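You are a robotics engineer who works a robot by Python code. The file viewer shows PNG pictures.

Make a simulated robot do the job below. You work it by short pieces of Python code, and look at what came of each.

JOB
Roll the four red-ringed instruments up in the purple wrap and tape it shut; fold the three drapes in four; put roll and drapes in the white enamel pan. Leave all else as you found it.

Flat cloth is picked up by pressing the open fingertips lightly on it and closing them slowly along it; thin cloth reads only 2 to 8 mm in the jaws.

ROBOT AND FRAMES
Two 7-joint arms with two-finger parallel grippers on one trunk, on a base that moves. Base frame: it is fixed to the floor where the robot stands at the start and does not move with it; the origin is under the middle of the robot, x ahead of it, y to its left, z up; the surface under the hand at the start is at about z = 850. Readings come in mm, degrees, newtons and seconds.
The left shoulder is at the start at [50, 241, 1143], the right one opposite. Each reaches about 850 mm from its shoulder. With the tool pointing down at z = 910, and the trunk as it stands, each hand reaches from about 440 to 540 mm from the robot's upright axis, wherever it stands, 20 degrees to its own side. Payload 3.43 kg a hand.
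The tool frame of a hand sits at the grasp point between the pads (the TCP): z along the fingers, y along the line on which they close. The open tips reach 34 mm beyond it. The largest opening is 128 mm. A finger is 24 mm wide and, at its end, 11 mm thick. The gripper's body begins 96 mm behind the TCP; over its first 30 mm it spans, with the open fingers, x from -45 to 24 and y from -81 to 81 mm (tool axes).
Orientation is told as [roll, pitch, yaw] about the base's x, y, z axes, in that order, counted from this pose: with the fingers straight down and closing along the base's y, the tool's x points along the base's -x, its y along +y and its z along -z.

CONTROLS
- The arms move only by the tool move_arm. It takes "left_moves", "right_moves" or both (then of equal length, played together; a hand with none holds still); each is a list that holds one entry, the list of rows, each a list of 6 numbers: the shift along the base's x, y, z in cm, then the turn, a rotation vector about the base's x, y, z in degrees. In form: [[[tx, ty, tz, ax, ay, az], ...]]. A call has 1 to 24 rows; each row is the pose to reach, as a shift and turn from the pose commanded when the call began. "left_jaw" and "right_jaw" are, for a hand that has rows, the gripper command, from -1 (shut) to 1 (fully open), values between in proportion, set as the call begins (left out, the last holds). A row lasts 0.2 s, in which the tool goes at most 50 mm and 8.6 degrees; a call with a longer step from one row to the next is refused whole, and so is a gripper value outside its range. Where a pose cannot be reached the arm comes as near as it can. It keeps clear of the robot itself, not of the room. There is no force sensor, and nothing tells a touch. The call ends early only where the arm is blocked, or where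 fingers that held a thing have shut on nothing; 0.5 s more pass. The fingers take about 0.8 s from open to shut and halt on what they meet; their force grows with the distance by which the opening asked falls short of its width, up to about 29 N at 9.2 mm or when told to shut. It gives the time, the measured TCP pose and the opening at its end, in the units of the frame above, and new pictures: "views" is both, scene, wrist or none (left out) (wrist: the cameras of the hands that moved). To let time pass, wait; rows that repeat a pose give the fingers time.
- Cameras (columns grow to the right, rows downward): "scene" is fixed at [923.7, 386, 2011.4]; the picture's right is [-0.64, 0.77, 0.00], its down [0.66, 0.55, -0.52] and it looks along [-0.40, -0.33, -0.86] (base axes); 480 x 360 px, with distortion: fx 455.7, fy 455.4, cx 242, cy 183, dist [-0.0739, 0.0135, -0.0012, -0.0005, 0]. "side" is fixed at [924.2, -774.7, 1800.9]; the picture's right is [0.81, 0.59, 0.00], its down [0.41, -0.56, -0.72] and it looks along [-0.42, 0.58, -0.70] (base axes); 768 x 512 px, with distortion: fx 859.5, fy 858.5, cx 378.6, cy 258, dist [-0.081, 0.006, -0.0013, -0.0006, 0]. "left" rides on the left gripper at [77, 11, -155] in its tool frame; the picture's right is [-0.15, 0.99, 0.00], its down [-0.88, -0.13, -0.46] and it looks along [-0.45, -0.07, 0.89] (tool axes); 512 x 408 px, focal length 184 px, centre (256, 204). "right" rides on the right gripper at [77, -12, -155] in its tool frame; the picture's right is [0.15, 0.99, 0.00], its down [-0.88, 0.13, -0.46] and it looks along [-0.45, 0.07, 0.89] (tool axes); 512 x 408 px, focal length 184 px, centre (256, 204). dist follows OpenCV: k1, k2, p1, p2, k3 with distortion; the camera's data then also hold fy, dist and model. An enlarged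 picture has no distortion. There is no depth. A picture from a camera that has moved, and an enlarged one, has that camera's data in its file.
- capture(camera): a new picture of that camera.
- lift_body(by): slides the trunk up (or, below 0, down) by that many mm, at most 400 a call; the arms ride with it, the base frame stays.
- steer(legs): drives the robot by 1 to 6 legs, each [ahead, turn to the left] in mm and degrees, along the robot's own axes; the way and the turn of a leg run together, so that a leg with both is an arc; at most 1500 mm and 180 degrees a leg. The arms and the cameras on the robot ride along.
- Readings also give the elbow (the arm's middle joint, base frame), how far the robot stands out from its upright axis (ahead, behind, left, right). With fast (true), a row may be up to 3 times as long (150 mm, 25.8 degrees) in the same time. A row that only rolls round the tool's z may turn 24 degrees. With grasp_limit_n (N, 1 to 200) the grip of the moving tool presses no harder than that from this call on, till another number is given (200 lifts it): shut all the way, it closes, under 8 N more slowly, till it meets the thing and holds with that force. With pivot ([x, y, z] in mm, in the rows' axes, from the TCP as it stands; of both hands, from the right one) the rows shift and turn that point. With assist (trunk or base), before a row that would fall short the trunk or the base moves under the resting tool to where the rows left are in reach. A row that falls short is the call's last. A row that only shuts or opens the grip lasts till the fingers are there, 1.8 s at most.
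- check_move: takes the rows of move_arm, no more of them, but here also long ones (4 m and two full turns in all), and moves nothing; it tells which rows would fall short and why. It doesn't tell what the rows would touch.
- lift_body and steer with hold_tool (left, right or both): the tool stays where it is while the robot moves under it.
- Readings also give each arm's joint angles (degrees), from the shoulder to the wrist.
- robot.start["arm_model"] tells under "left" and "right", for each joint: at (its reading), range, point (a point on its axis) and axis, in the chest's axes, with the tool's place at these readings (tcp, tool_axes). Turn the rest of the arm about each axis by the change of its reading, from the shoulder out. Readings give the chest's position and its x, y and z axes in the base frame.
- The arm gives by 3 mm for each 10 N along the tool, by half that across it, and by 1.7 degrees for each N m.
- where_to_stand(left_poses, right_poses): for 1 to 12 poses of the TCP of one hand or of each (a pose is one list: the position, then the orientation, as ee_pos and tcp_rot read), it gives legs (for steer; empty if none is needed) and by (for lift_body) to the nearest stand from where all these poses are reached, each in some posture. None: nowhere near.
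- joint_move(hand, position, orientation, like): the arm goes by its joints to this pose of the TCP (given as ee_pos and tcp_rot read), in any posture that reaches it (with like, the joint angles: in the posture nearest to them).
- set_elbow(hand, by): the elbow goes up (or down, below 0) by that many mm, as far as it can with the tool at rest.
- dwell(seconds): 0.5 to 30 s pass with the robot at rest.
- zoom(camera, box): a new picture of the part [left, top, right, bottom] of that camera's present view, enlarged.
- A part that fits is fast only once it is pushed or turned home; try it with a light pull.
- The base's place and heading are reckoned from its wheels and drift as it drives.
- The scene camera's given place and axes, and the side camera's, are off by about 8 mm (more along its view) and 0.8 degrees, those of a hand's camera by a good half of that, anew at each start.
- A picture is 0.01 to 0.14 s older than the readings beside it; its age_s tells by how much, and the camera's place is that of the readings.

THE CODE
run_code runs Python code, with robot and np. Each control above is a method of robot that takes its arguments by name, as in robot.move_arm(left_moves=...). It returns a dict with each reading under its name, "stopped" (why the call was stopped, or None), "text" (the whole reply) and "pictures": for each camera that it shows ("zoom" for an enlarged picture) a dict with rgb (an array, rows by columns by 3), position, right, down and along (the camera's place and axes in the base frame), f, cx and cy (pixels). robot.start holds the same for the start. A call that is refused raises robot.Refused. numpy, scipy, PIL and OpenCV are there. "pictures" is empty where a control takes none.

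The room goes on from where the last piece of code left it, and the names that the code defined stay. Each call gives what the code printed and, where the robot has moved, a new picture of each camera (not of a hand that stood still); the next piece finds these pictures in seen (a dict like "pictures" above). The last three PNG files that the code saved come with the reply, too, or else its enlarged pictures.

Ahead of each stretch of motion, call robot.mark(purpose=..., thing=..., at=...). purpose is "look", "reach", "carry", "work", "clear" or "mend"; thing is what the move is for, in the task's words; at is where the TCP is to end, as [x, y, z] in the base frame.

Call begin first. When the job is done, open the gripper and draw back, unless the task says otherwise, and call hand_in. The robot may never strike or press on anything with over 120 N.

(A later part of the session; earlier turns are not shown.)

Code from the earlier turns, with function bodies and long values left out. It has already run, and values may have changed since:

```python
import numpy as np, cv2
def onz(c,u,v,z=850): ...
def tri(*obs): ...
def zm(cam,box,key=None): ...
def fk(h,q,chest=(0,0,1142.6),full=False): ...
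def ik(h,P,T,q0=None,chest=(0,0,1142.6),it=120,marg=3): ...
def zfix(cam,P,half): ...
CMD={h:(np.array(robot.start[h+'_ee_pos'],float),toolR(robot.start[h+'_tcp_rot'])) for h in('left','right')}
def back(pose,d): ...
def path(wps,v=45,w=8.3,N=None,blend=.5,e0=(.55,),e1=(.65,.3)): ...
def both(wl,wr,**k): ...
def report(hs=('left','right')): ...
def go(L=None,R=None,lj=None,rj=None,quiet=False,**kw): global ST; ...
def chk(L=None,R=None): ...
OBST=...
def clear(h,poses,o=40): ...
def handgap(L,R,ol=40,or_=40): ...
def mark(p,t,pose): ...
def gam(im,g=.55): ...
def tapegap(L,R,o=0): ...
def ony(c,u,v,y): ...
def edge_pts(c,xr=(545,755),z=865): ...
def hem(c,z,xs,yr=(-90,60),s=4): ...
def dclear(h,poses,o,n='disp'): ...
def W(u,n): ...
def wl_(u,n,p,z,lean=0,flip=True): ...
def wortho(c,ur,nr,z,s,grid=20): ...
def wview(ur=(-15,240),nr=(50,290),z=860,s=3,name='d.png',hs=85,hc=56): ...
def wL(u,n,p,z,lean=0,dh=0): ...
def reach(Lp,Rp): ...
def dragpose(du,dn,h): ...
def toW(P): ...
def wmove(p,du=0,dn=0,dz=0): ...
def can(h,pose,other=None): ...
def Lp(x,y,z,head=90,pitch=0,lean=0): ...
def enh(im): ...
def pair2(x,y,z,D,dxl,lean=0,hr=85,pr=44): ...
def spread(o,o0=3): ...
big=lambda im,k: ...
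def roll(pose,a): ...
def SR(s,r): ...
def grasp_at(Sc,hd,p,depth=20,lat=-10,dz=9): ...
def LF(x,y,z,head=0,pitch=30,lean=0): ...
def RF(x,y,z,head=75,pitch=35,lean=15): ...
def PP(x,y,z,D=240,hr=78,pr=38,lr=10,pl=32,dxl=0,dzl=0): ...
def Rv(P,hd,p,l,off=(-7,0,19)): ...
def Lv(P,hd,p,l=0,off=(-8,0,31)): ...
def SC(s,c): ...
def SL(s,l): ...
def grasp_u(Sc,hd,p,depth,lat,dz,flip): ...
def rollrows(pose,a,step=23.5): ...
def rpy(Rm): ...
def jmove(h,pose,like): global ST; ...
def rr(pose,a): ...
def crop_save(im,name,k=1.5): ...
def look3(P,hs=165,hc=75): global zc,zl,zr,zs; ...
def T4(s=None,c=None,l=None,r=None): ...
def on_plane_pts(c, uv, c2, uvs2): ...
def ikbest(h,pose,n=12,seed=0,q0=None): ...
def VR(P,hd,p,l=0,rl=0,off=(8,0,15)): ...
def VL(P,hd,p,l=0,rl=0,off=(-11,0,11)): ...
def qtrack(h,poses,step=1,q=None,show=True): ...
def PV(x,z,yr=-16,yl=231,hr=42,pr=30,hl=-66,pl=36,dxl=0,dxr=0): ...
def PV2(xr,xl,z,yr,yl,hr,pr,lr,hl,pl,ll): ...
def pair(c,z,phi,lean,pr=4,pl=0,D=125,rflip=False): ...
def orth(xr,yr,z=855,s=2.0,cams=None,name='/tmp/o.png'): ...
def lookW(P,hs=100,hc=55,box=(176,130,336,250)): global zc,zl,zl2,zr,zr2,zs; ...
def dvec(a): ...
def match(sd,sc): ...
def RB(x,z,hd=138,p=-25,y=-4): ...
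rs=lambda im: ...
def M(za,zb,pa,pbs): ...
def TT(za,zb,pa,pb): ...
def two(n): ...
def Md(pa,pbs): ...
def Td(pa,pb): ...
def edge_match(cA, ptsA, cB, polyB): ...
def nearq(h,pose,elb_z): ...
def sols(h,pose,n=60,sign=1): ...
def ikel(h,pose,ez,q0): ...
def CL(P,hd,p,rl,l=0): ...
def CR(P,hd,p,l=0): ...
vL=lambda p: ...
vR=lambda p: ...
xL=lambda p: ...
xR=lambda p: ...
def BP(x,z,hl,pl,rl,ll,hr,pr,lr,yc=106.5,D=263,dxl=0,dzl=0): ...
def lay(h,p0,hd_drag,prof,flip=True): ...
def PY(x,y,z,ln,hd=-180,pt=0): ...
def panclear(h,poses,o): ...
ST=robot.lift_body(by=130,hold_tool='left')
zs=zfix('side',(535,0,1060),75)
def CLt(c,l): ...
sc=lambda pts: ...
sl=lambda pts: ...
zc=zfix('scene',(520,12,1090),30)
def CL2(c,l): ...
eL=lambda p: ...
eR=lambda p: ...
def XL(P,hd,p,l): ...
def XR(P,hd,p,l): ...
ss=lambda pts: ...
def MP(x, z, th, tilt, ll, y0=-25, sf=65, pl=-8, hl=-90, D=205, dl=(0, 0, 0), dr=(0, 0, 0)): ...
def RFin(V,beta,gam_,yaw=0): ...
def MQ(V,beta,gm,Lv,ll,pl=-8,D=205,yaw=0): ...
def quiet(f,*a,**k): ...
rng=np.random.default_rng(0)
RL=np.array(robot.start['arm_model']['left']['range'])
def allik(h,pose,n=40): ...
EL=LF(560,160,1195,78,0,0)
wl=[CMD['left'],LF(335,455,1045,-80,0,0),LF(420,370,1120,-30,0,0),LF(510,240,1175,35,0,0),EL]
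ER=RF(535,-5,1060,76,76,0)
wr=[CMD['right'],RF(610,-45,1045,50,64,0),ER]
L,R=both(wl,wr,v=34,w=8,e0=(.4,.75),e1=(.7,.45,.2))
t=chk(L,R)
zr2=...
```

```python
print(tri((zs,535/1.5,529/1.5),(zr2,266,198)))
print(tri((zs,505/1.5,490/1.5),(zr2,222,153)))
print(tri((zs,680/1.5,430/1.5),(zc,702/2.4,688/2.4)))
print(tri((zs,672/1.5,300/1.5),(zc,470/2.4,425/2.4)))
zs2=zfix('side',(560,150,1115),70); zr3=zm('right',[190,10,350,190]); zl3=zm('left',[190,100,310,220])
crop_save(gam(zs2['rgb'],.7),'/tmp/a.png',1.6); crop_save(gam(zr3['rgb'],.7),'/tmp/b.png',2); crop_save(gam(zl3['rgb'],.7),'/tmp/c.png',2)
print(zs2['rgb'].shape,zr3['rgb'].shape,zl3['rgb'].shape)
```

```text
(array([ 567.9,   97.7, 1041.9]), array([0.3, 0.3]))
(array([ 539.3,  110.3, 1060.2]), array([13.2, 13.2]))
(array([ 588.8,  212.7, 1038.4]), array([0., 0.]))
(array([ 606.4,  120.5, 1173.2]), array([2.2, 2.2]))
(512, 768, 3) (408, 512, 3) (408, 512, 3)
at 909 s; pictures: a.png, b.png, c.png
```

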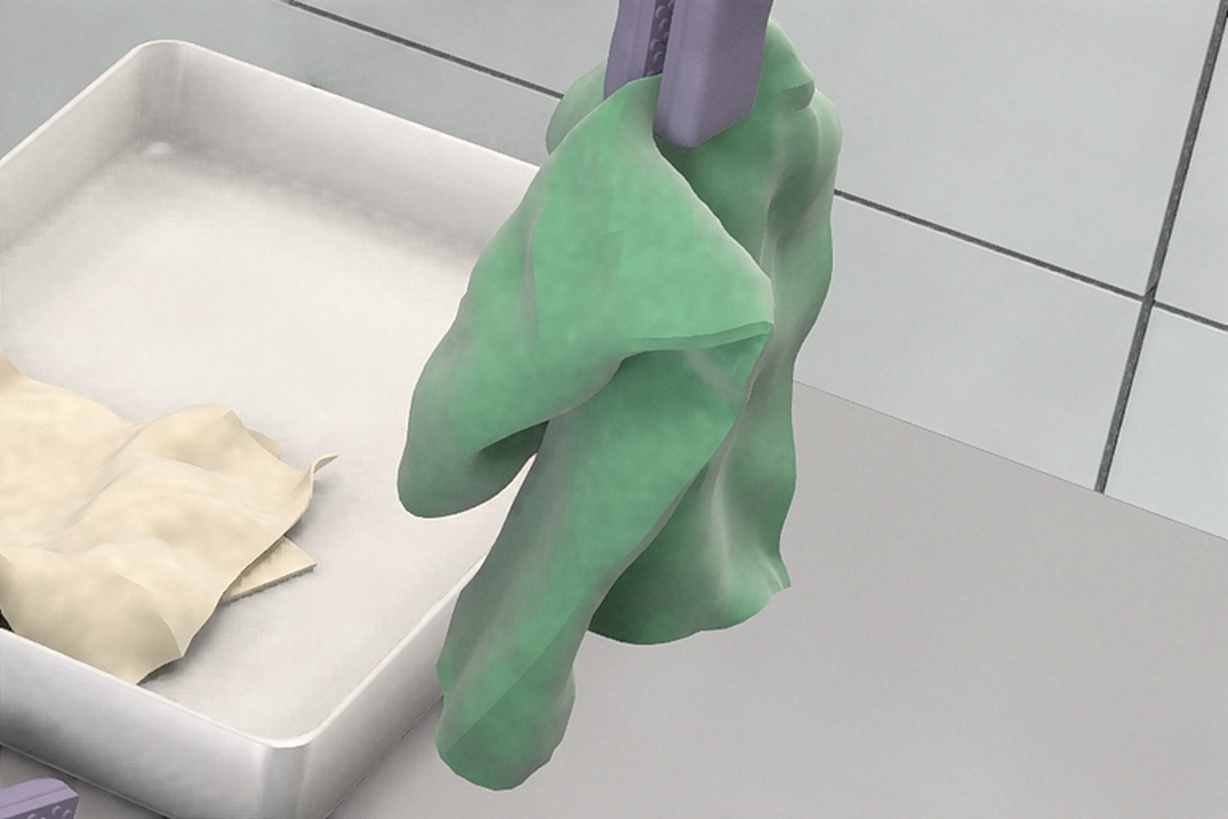

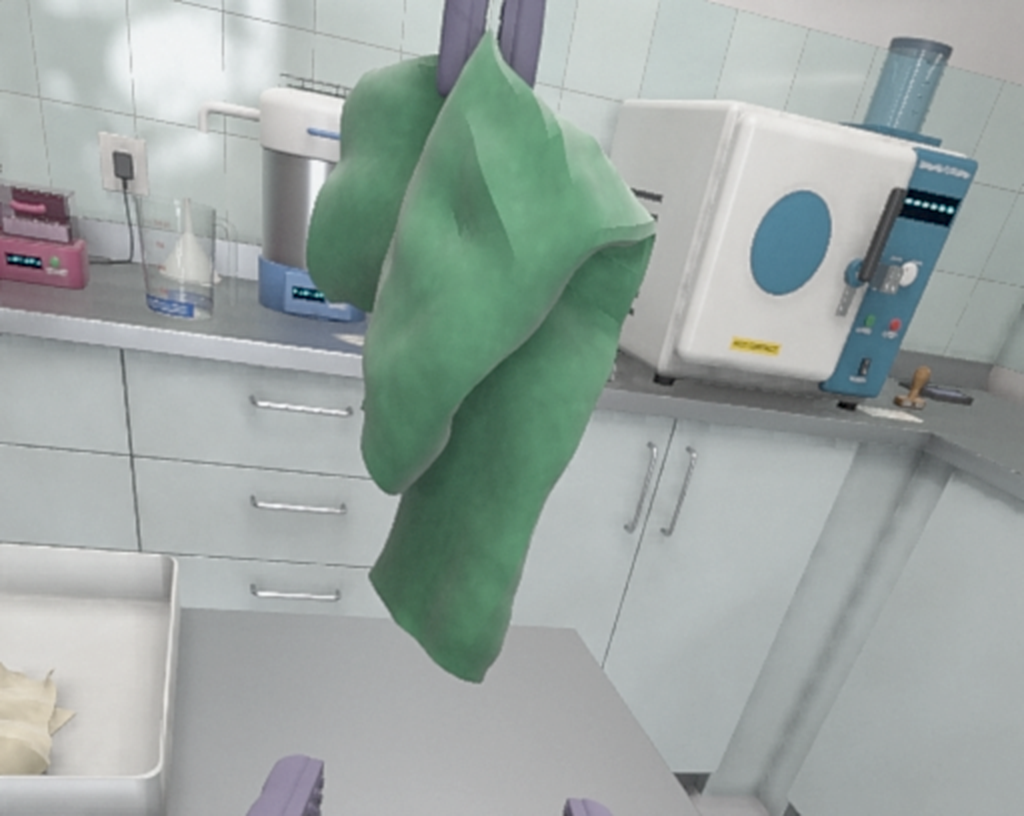

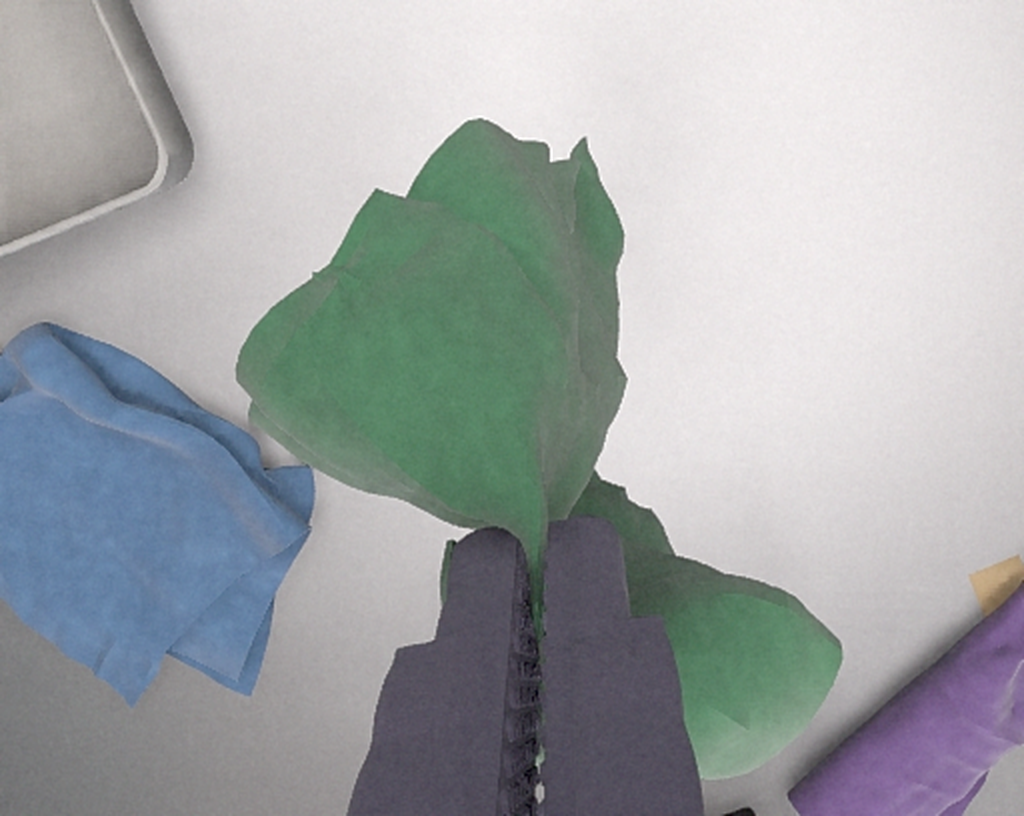

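```python
for z in (1035,1045):
    print('z',z)
    print(' side',[onz(zs2,u/1.6,v/1.6,z)[:2].round().tolist() for u,v in [(437,680),(437,745),(460,778),(500,790),(550,765),(575,700),(590,630),(640,645),(700,632),(745,622),(790,585)]])
    print(' scene',[onz(zc,u/2.4,v/2.4,z)[:2].round().tolist() for u,v in [(475,468),(520,500),(570,508),(615,515),(618,570),(640,625),(702,688),(755,640),(735,612)]])
    print(' right',[onz(zr3,u/2,v/2,z)[:2].round().tolist() for u,v in [(370,575),(420,640),(478,682),(500,655)]])
    print(' left',[onz(zl3,u/2,v/2,z)[:2].round().tolist() for u,v in [(585,138),(622,240),(480,120),(548,145),(595,470),(625,488),(655,515),(675,555)]])
zc2=zfix('scene',(570,160,1080),45)
crop_save(gam(zc2['rgb'],.6),'/tmp/b.png',2.4)
```

```text
z 1035
 side [[533.0, 132.0], [545.0, 110.0], [556.0, 102.0], [566.0, 103.0], [571.0, 119.0], [565.0, 145.0], [555.0, 172.0], [568.0, 174.0], [578.0, 188.0], [585.0, 198.0], [587.0, 218.0]]
 scene [[571.0, 90.0], [570.0, 112.0], [561.0, 129.0], [552.0, 145.0], [570.0, 159.0], [582.0, 179.0], [588.0, 212.0], [560.0, 216.0], [556.0, 204.0]]
 right [[546.0, 200.0], [558.0, 139.0], [574.0, 106.0], [588.0, 128.0]]
 left [[588.0, 215.0], [589.0, 189.0], [565.0, 228.0], [579.0, 217.0], [562.0, 133.0], [568.0, 125.0], [573.0, 114.0], [575.0, 100.0]]
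z 1045
 side [[538.0, 120.0], [550.0, 98.0], [561.0, 90.0], [571.0, 92.0], [576.0, 107.0], [569.0, 133.0], [560.0, 160.0], [572.0, 162.0], [582.0, 175.0], [589.0, 185.0], [592.0, 205.0]]
 scene [[574.0, 93.0], [574.0, 115.0], [565.0, 132.0], [556.0, 147.0], [573.0, 162.0], [586.0, 181.0], [591.0, 214.0], [564.0, 218.0], [560.0, 206.0]]
 right [[542.0, 176.0], [553.0, 118.0], [567.0, 88.0], [581.0, 109.0]]
 left [[588.0, 216.0], [589.0, 190.0], [566.0, 229.0], [579.0, 217.0], [562.0, 136.0], [568.0, 128.0], [574.0, 118.0], [575.0, 104.0]]
at 909 s; pictures: b.png
```

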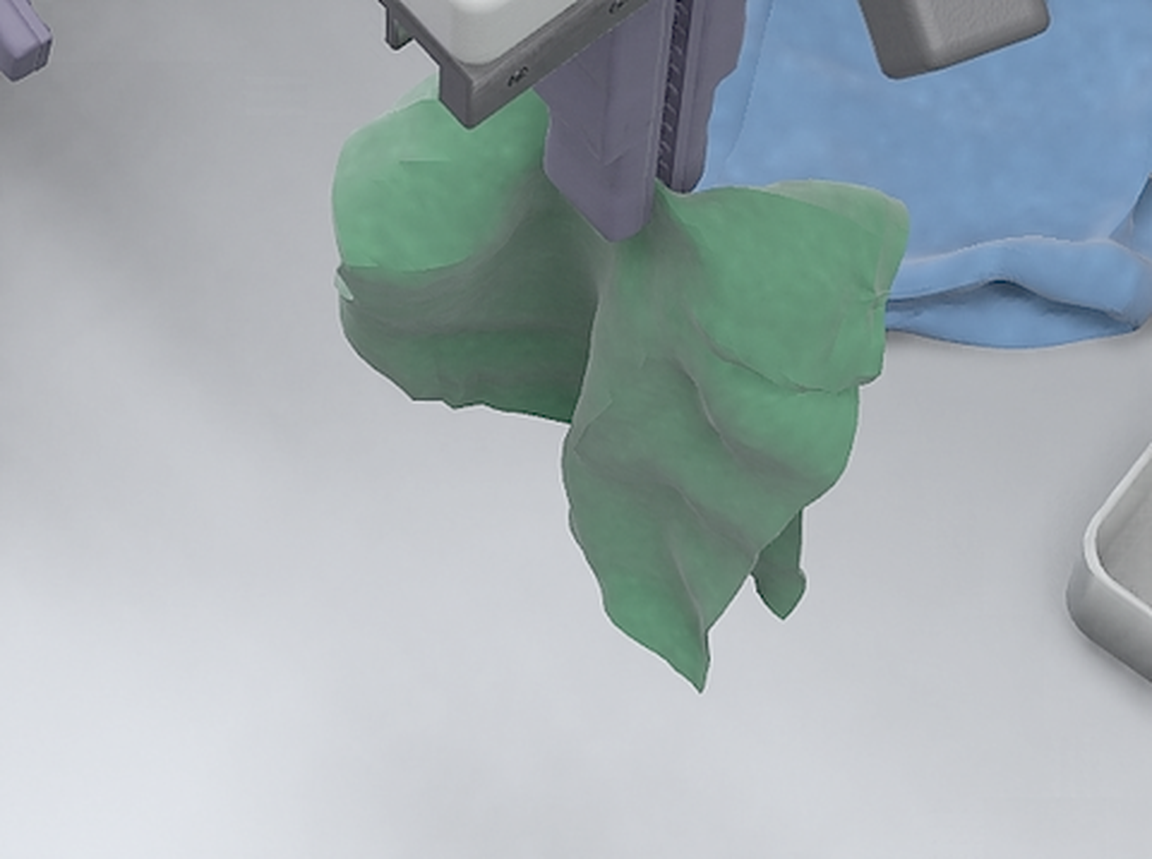

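```python
print('T lobe low',tri((zs2,425/1.6,516/1.6),(zr3,395/2,492/2)))
print('2nd corner',tri((zc2,783/2.4,617/2.4),(zl3,548/2,145/2)), tri((zc2,783/2.4,617/2.4),(zl3,480/2,120/2)))
for hd,p in [(83,86),(80,82),(76,80),(83,90)]:
    g=RF(574,200,1053,hd,p,0)
    P=path([CMD['right'],back(g,115),g])
    print(hd,p); chk(R=P); handgap([CMD['left']],P,5,76)
    try: print(qtrack('right',P))
    except Exception as e: print(e)
for j in robot.start['arm_model']['right']['joints'] if 'joints' in robot.start['arm_model']['right'] else []: print(j['range'])
print(robot.start['arm_model']['left'].keys())
```

```text
T lobe low (array([ 535.2,  106.8, 1100.3]), array([0.9, 0.9]))
2nd corner (array([ 579.1,  222. , 1082.8]), array([2.9, 2.9])) (array([ 568.7,  225. , 1062.5]), array([4.3, 4.3]))
83 86
chk 7 every row is in reach
handgap (np.float64(111.8), 6, 'fing', 'cam')
   [37, 27, -30, 93, -80, 57, -54] 0.0 0.0 [233.0, -375.0, 1016.0]
   [39, 20, -31, 85, -77, 58, -60] 0.0 0.0 [248.0, -340.0, 1011.0]
   [41, 14, -32, 78, -76, 58, -66] 0.0 0.0 [261.0, -307.0, 1011.0]
   [43, 9, -34, 73, -77, 56, -69] 0.0 0.0 [272.0, -277.0, 1014.0]
   [45, 4, -35, 68, -78, 54, -70] 0.0 0.0 [280.0, -250.0, 1020.0]
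   [46, 0, -36, 64, -79, 53, -71] 0.0 0.0 [285.0, -231.0, 1026.0]
   [47, -1, -37, 62, -79, 52, -72] 0.3 0.0 [287.0, -223.0, 1029.0]
   [47, -1, -37, 62, -79, 52, -72] 0.3 0.0 [287.0, -223.0, 1029.0]
[ 46.88109535  -1.24121969 -36.53564564  61.80346734 -79.01235967
  52.04534576 -71.85631926]
80 82
chk 7 every row is in reach
handgap (np.float64(101.4), 6, 'fing', 'cam')
   [37, 28, -31, 95, -81, 57, -51] 0.0 0.0 [233.0, -378.0, 1018.0]
   [39, 22, -33, 90, -81, 56, -54] 0.0 0.0 [248.0, -349.0, 1015.0]
   [41, 17, -34, 85, -82, 54, -56] 0.0 0.0 [261.0, -320.0, 1015.0]
   [43, 11, -37, 80, -84, 52, -58] 0.0 0.0 [272.0, -291.0, 1017.0]
   [45, 6, -38, 74, -85, 50, -59] 0.0 0.0 [281.0, -263.0, 1022.0]
   [47, 3, -39, 70, -86, 49, -61] 0.0 0.0 [286.0, -243.0, 1027.0]
   [47, 1, -40, 68, -86, 48, -61] 0.0 0.0 [288.0, -234.0, 1029.0]
   [47, 1, -40, 68, -86, 48, -61] 0.0 0.0 [288.0, -234.0, 1029.0]
[ 47.14254638   1.06753711 -39.78839631  68.01470029 -86.06733392
  48.12383419 -61.37951335]
76 80
chk 7 every row is in reach
handgap (np.float64(95.9), 6, 'fing', 'cam')
   [37, 29, -31, 96, -83, 56, -49] 0.0 0.0 [231.0, -381.0, 1018.0]
   [39, 24, -34, 95, -86, 53, -48] 0.0 0.0 [243.0, -357.0, 1015.0]
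   [41, 19, -36, 92, -89, 50, -47] 0.0 0.0 [255.0, -331.0, 1014.0]
   [42, 14, -39, 87, -91, 48, -47] 0.0 0.0 [267.0, -303.0, 1015.0]
   [44, 8, -41, 81, -93, 46, -49] 0.0 0.0 [277.0, -273.0, 1019.0]
   [46, 5, -42, 76, -94, 44, -50] 0.0 0.0 [283.0, -253.0, 1023.0]
   [46, 3, -42, 74, -94, 44, -51] 0.0 0.0 [285.0, -244.0, 1026.0]
   [46, 3, -42, 74, -94, 44, -51] 0.0 0.0 [285.0, -244.0, 1026.0]
[ 46.41852189   2.93073567 -42.46502256  73.96699403 -93.74232726
  43.67083002 -51.18520626]
83 90
chk 7 every row is in reach
handgap (np.float64(122.4), 6, 'fing', 'cam')
   [36, 27, -30, 93, -79, 57, -55] 0.0 0.0 [230.0, -373.0, 1013.0]
   [37, 19, -30, 84, -75, 58, -64] 0.1 0.0 [242.0, -335.0, 1003.0]
   [39, 13, -30, 76, -73, 58, -71] 0.0 0.0 [253.0, -299.0, 1001.0]
   [41, 7, -31, 70, -73, 57, -75] 0.0 0.0 [264.0, -269.0, 1005.0]
   [43, 2, -33, 65, -74, 55, -76] 0.0 0.0 [273.0, -242.0, 1012.0]
   [44, -1, -34, 61, -75, 53, -77] 0.0 0.0 [278.0, -224.0, 1019.0]
   [45, -3, -34, 60, -75, 53, -78] 0.3 0.0 [281.0, -215.0, 1022.0]
   [45, -3, -34, 60, -75, 53, -78] 0.3 0.0 [281.0, -215.0, 1022.0]
[ 45.06094563  -2.72844558 -34.10920011  59.51636758 -75.31763489
  52.69216802 -78.12562481]
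dict_keys(['at', 'range', 'point', 'axis', 'slides', 'tcp', 'tool_axes'])
at 909 s; pictures: scene, side
```

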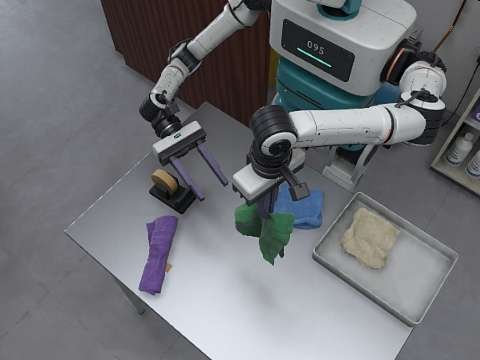

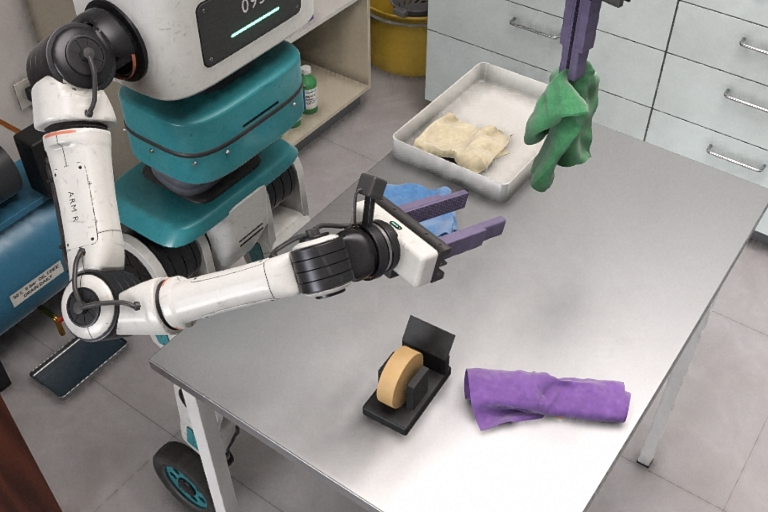

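```python
g=RF(573,198,1052,82,86,0)
P=path([CMD['right'],back(g,120),g],v=32)
chk(R=P)
mark('reach','green drape',g)
go(R=P,rj=76)
lookW((570,150,1090),hs=85,hc=55,box=(176,90,336,230))
```

```text
chk 8 every row is in reach
t 911.4 rows 8 chest z 1230.4
  right tip [ 572.4  198.1 1052.5] err [-0.6  0.1  0.6] 0.3 open 76.2 q [46, 0, -38, 64, -79, 50, -70]
at 911 s; pictures: scene, right, side, a.png, b.png, c.png
```

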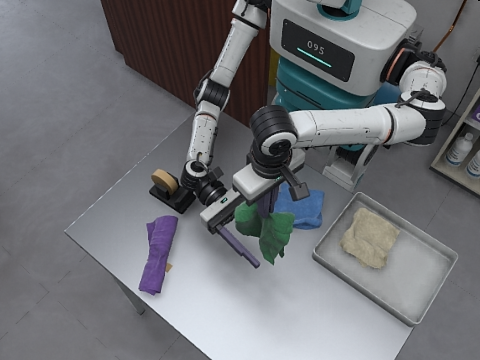

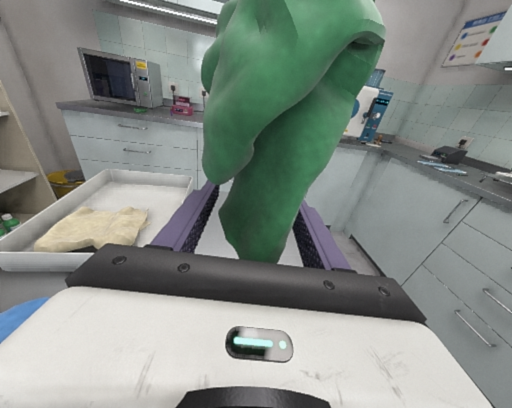

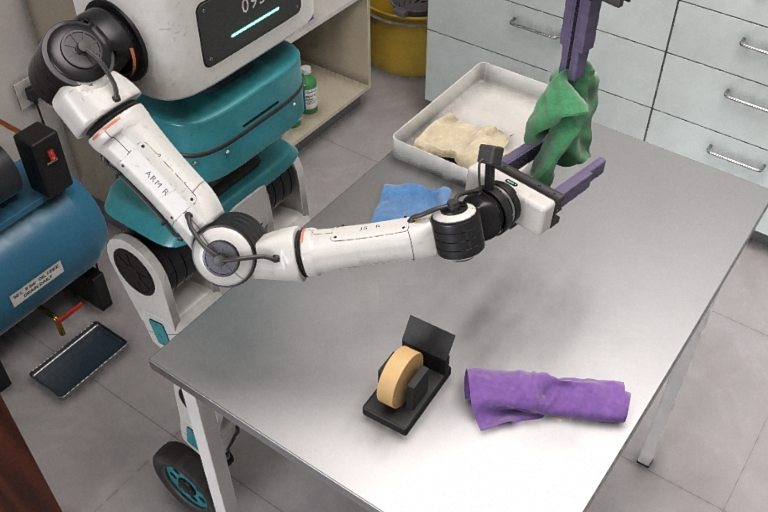

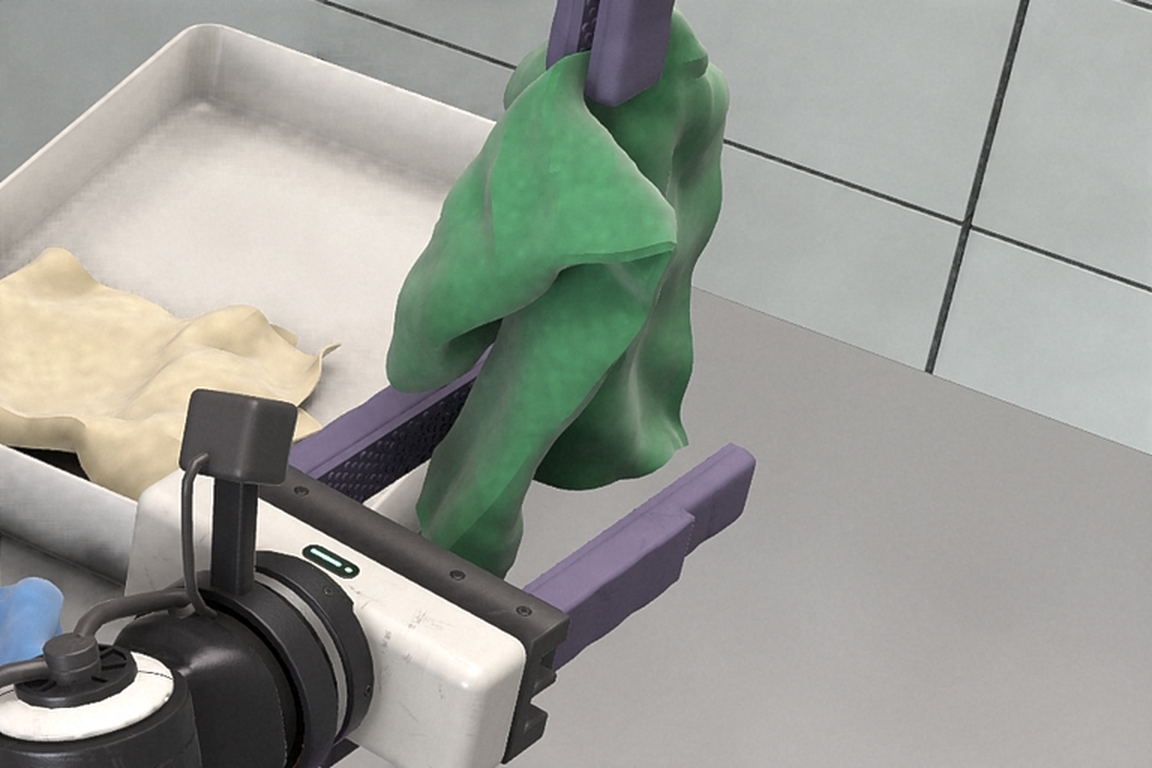

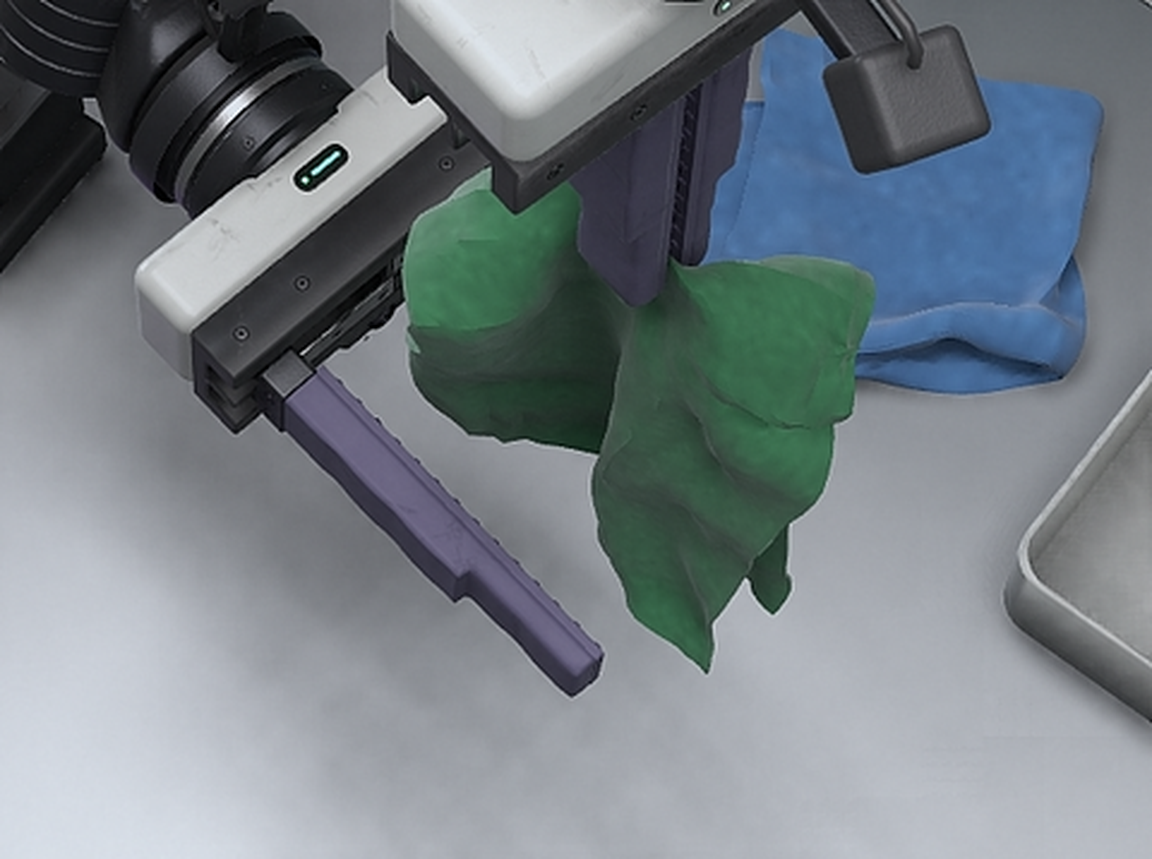

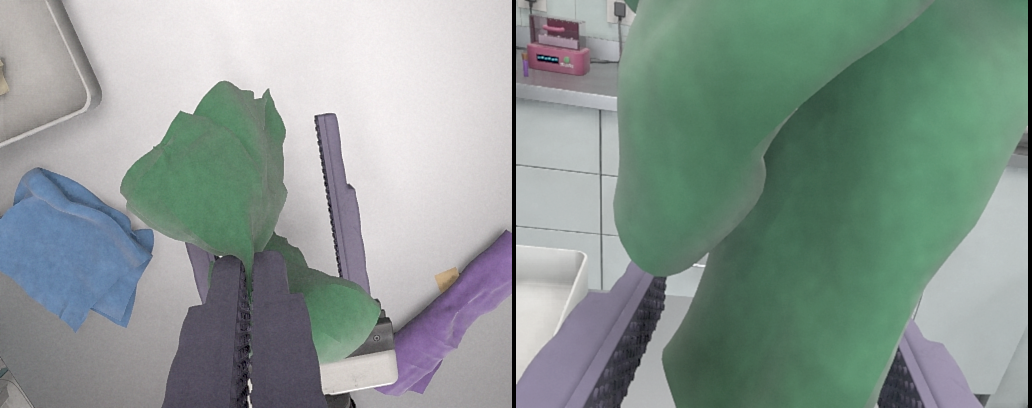

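```python
g2=back(g,-8)
mark('work','green drape',g2)
go(R=[back(g,-4),g2],rj=0,grasp_limit_n=7.5)
report()
if ST['right_opening']>12:
    go(R=[g2],rj=0); 
lookW((570,150,1090),hs=85,hc=55,box=(176,90,336,230))
```

```text
t 912.8 rows 2 chest z 1230.4
  right tip [ 573.9  206.3 1052. ] err [-0.2  0.4  0.7] 0.2 open 61.0 q [47, -1, -38, 62, -79, 50, -71]
  left tip [ 559.6  160.  1194.9] err [-0.4  0.1 -0.1] 0.2 open 3.3 q [120, 17, -101, 52, -66, 106, 113]
  right tip [ 573.9  206.3 1052. ] err [-0.2  0.4  0.7] 0.2 open 61.0 q [47, -1, -38, 62, -79, 50, -71]
t 913.8 rows 1 chest z 1230.4
  right tip [ 574.   206.4 1052. ] err [-0.1  0.5  0.7] 0.2 open 44.0 q [47, -1, -38, 62, -79, 50, -71]
at 916 s; pictures: scene, right, side, a.png, b.png, c.png
```

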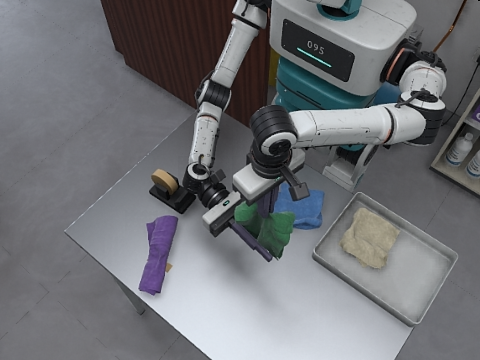

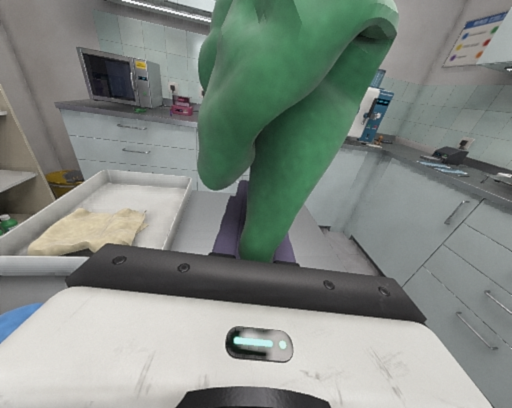

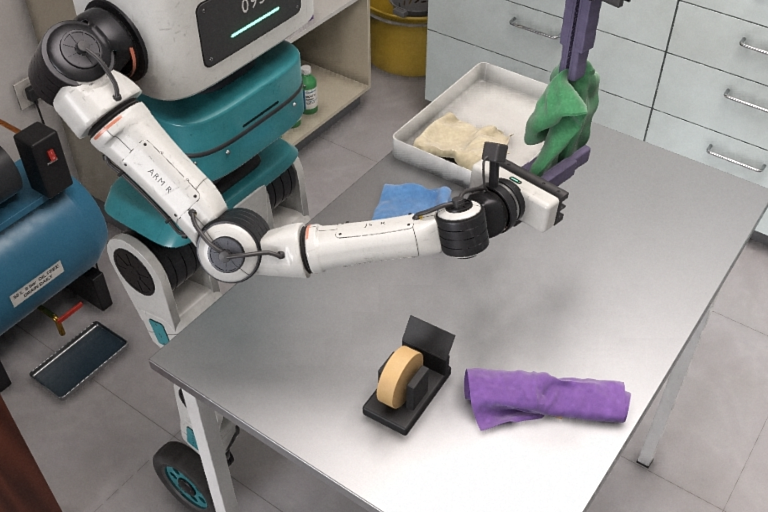

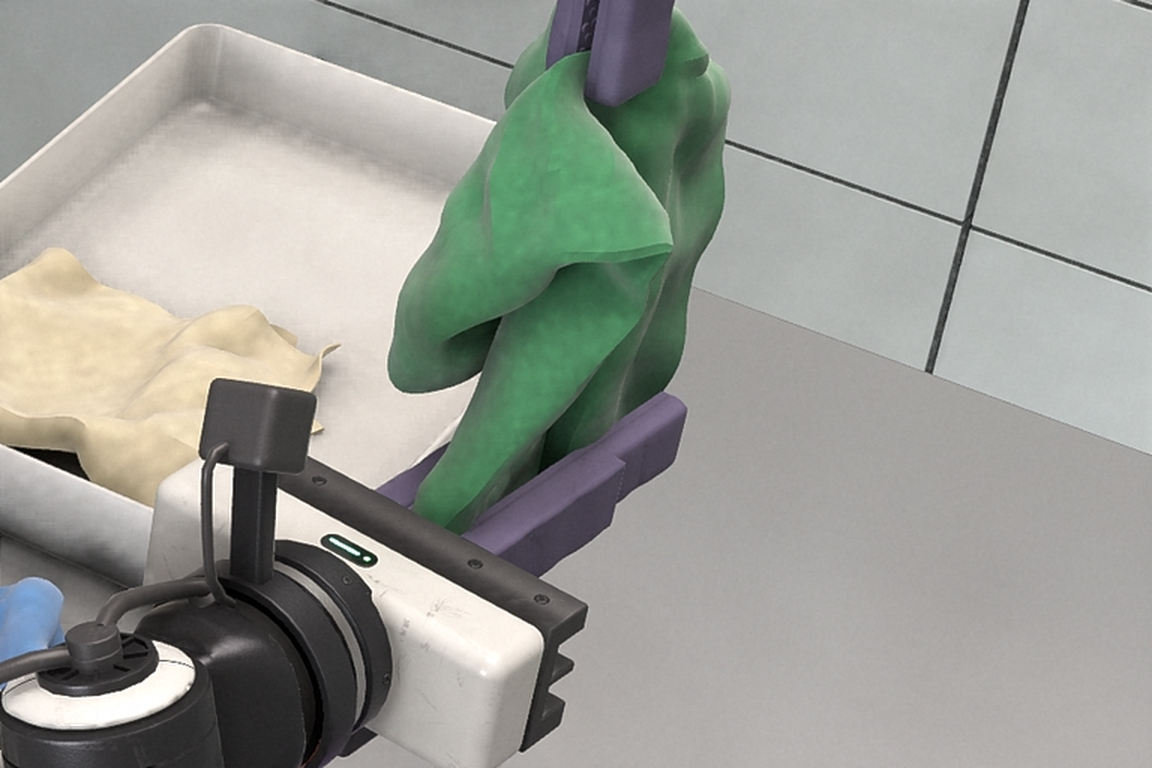

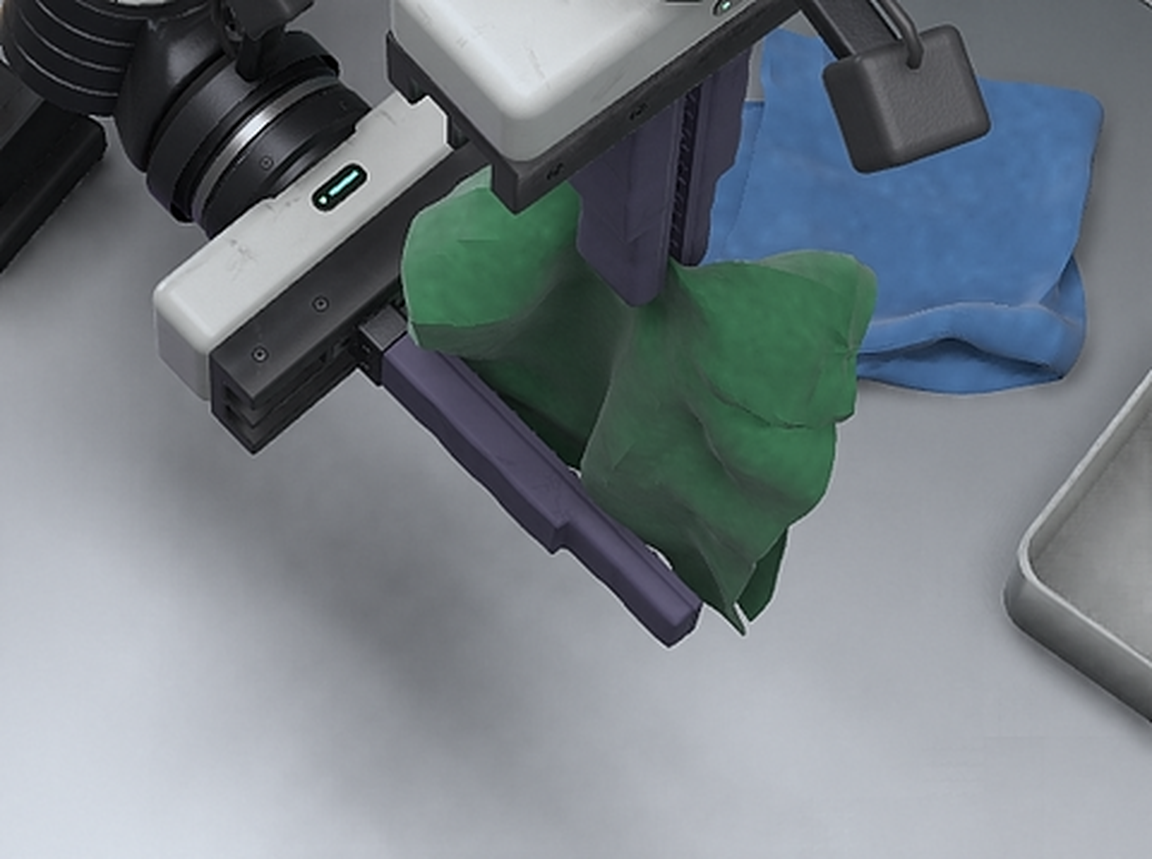

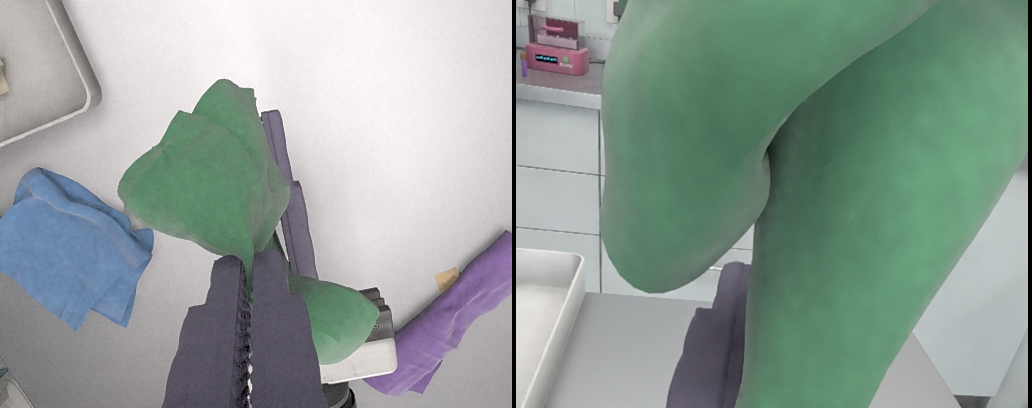

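```python
go(R=[g2],rj=0,grasp_limit_n=14)
report()
lookW((570,150,1090),hs=85,hc=55,box=(176,90,336,230))
```

```text
t 916.8 rows 1 chest z 1230.4
  right tip [ 574.   206.4 1052. ] err [-0.1  0.5  0.7] 0.2 open 11.5 q [47, -1, -38, 62, -79, 50, -71]
  left tip [ 559.6  160.  1194.9] err [-0.4  0.1 -0.1] 0.2 open 3.3 q [120, 17, -101, 52, -66, 106, 113]
  right tip [ 574.   206.4 1052. ] err [-0.1  0.5  0.7] 0.2 open 11.5 q [47, -1, -38, 62, -79, 50, -71]
at 917 s; pictures: scene, side, a.png, b.png, c.png
```

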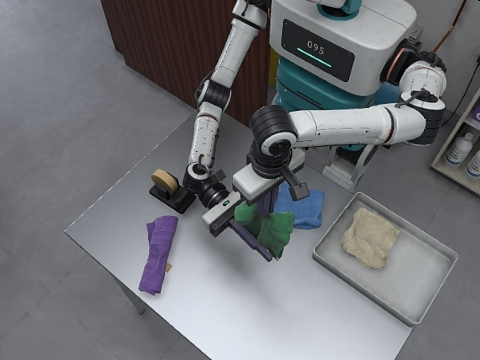

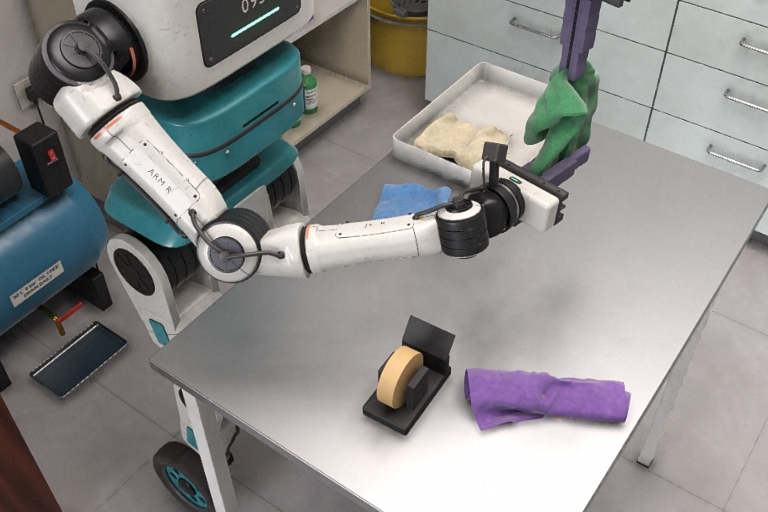

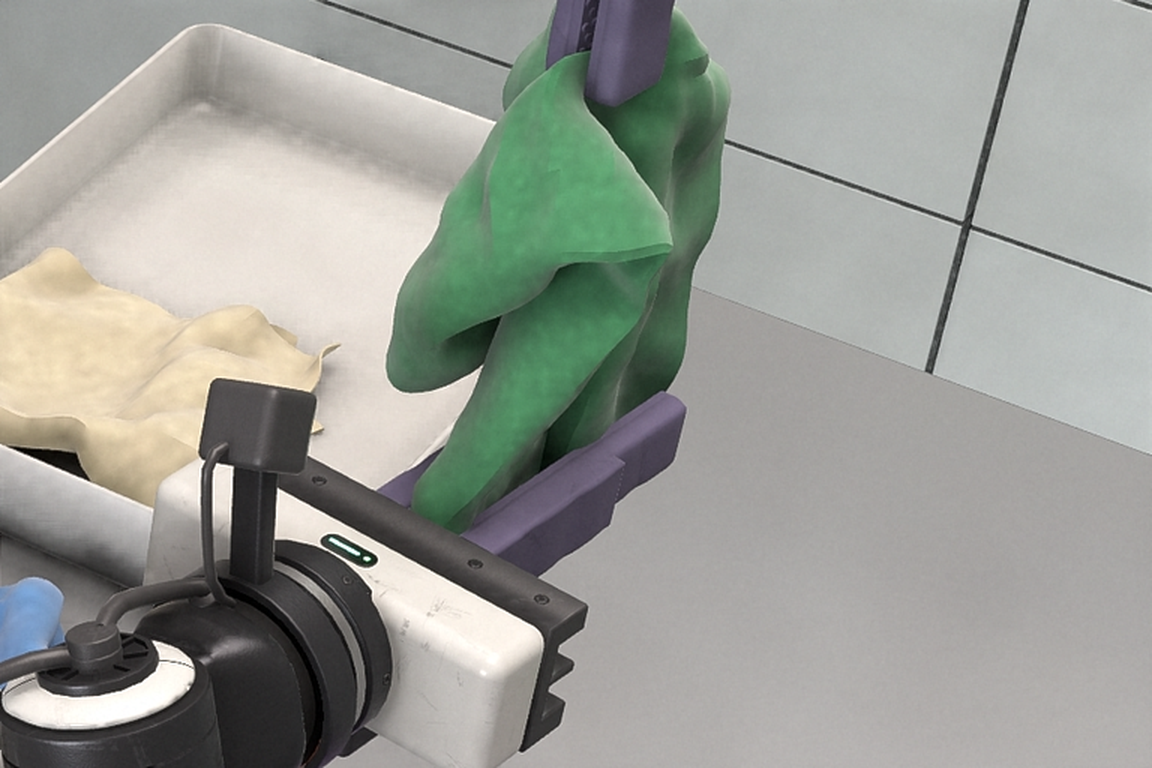

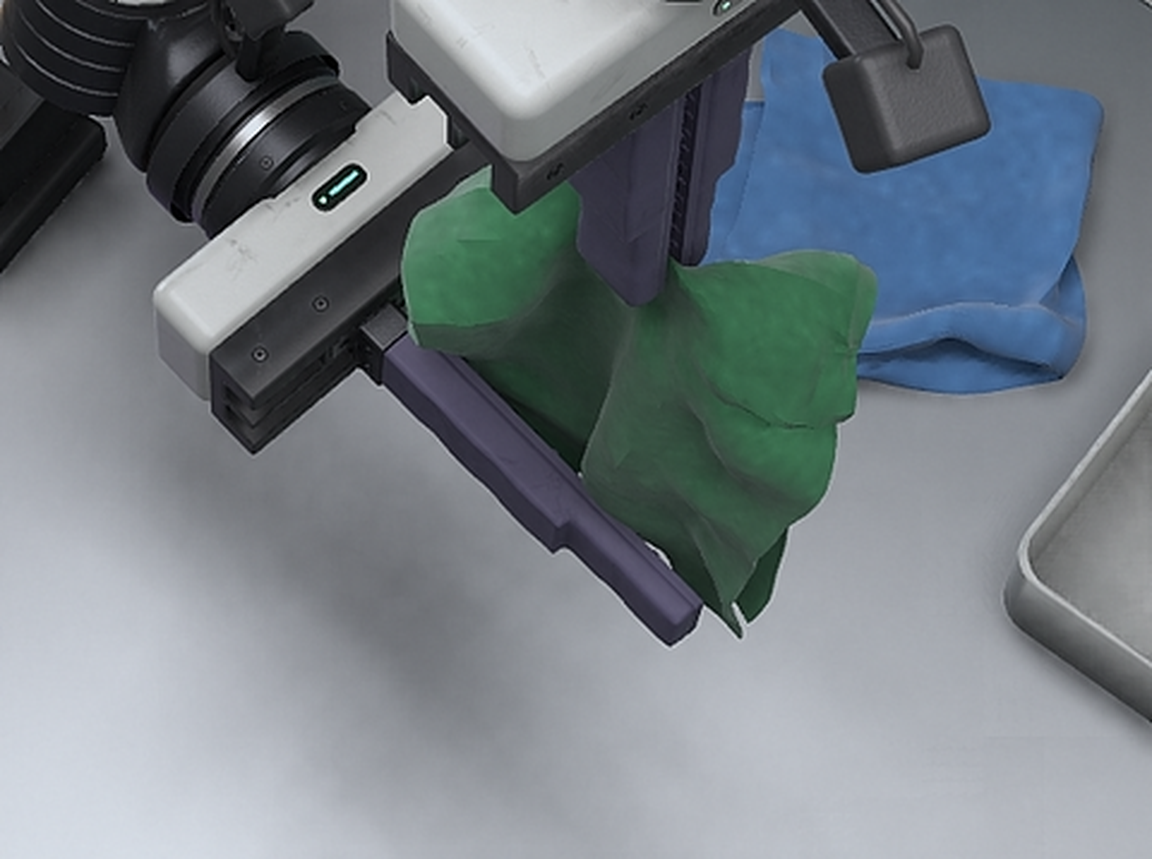

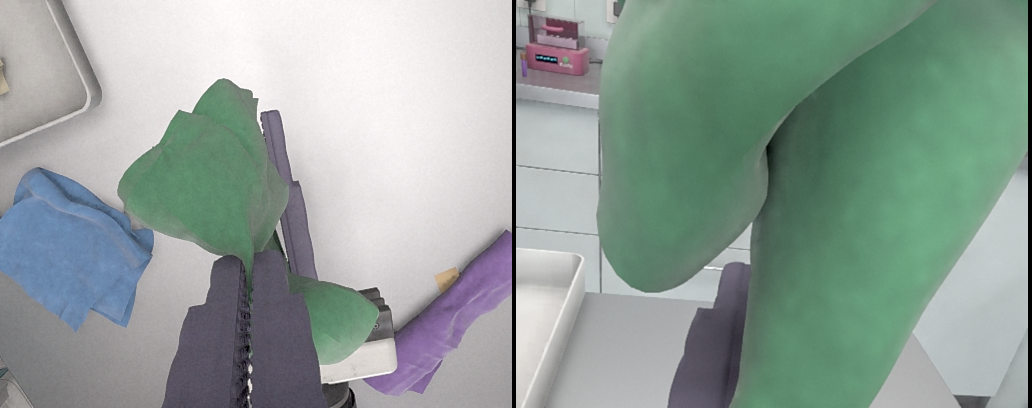

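```python
go(R=[g2],rj=0,grasp_limit_n=200)
report()
lookW((570,150,1090),hs=85,hc=55,box=(176,90,336,230))
```

```text
t 918.1 rows 1 chest z 1230.4
  right tip [ 574.1  206.4 1052.1] err [0.  0.5 0.8] 0.2 open 10.4 q [47, -1, -38, 62, -79, 50, -71]
  left tip [ 559.6  160.  1194.9] err [-0.4  0.1 -0.1] 0.2 open 3.3 q [120, 17, -101, 52, -66, 106, 113]
  right tip [ 574.1  206.4 1052.1] err [0.  0.5 0.8] 0.2 open 10.4 q [47, -1, -38, 62, -79, 50, -71]
at 918 s; pictures: scene, side, a.png, b.png, c.png
```

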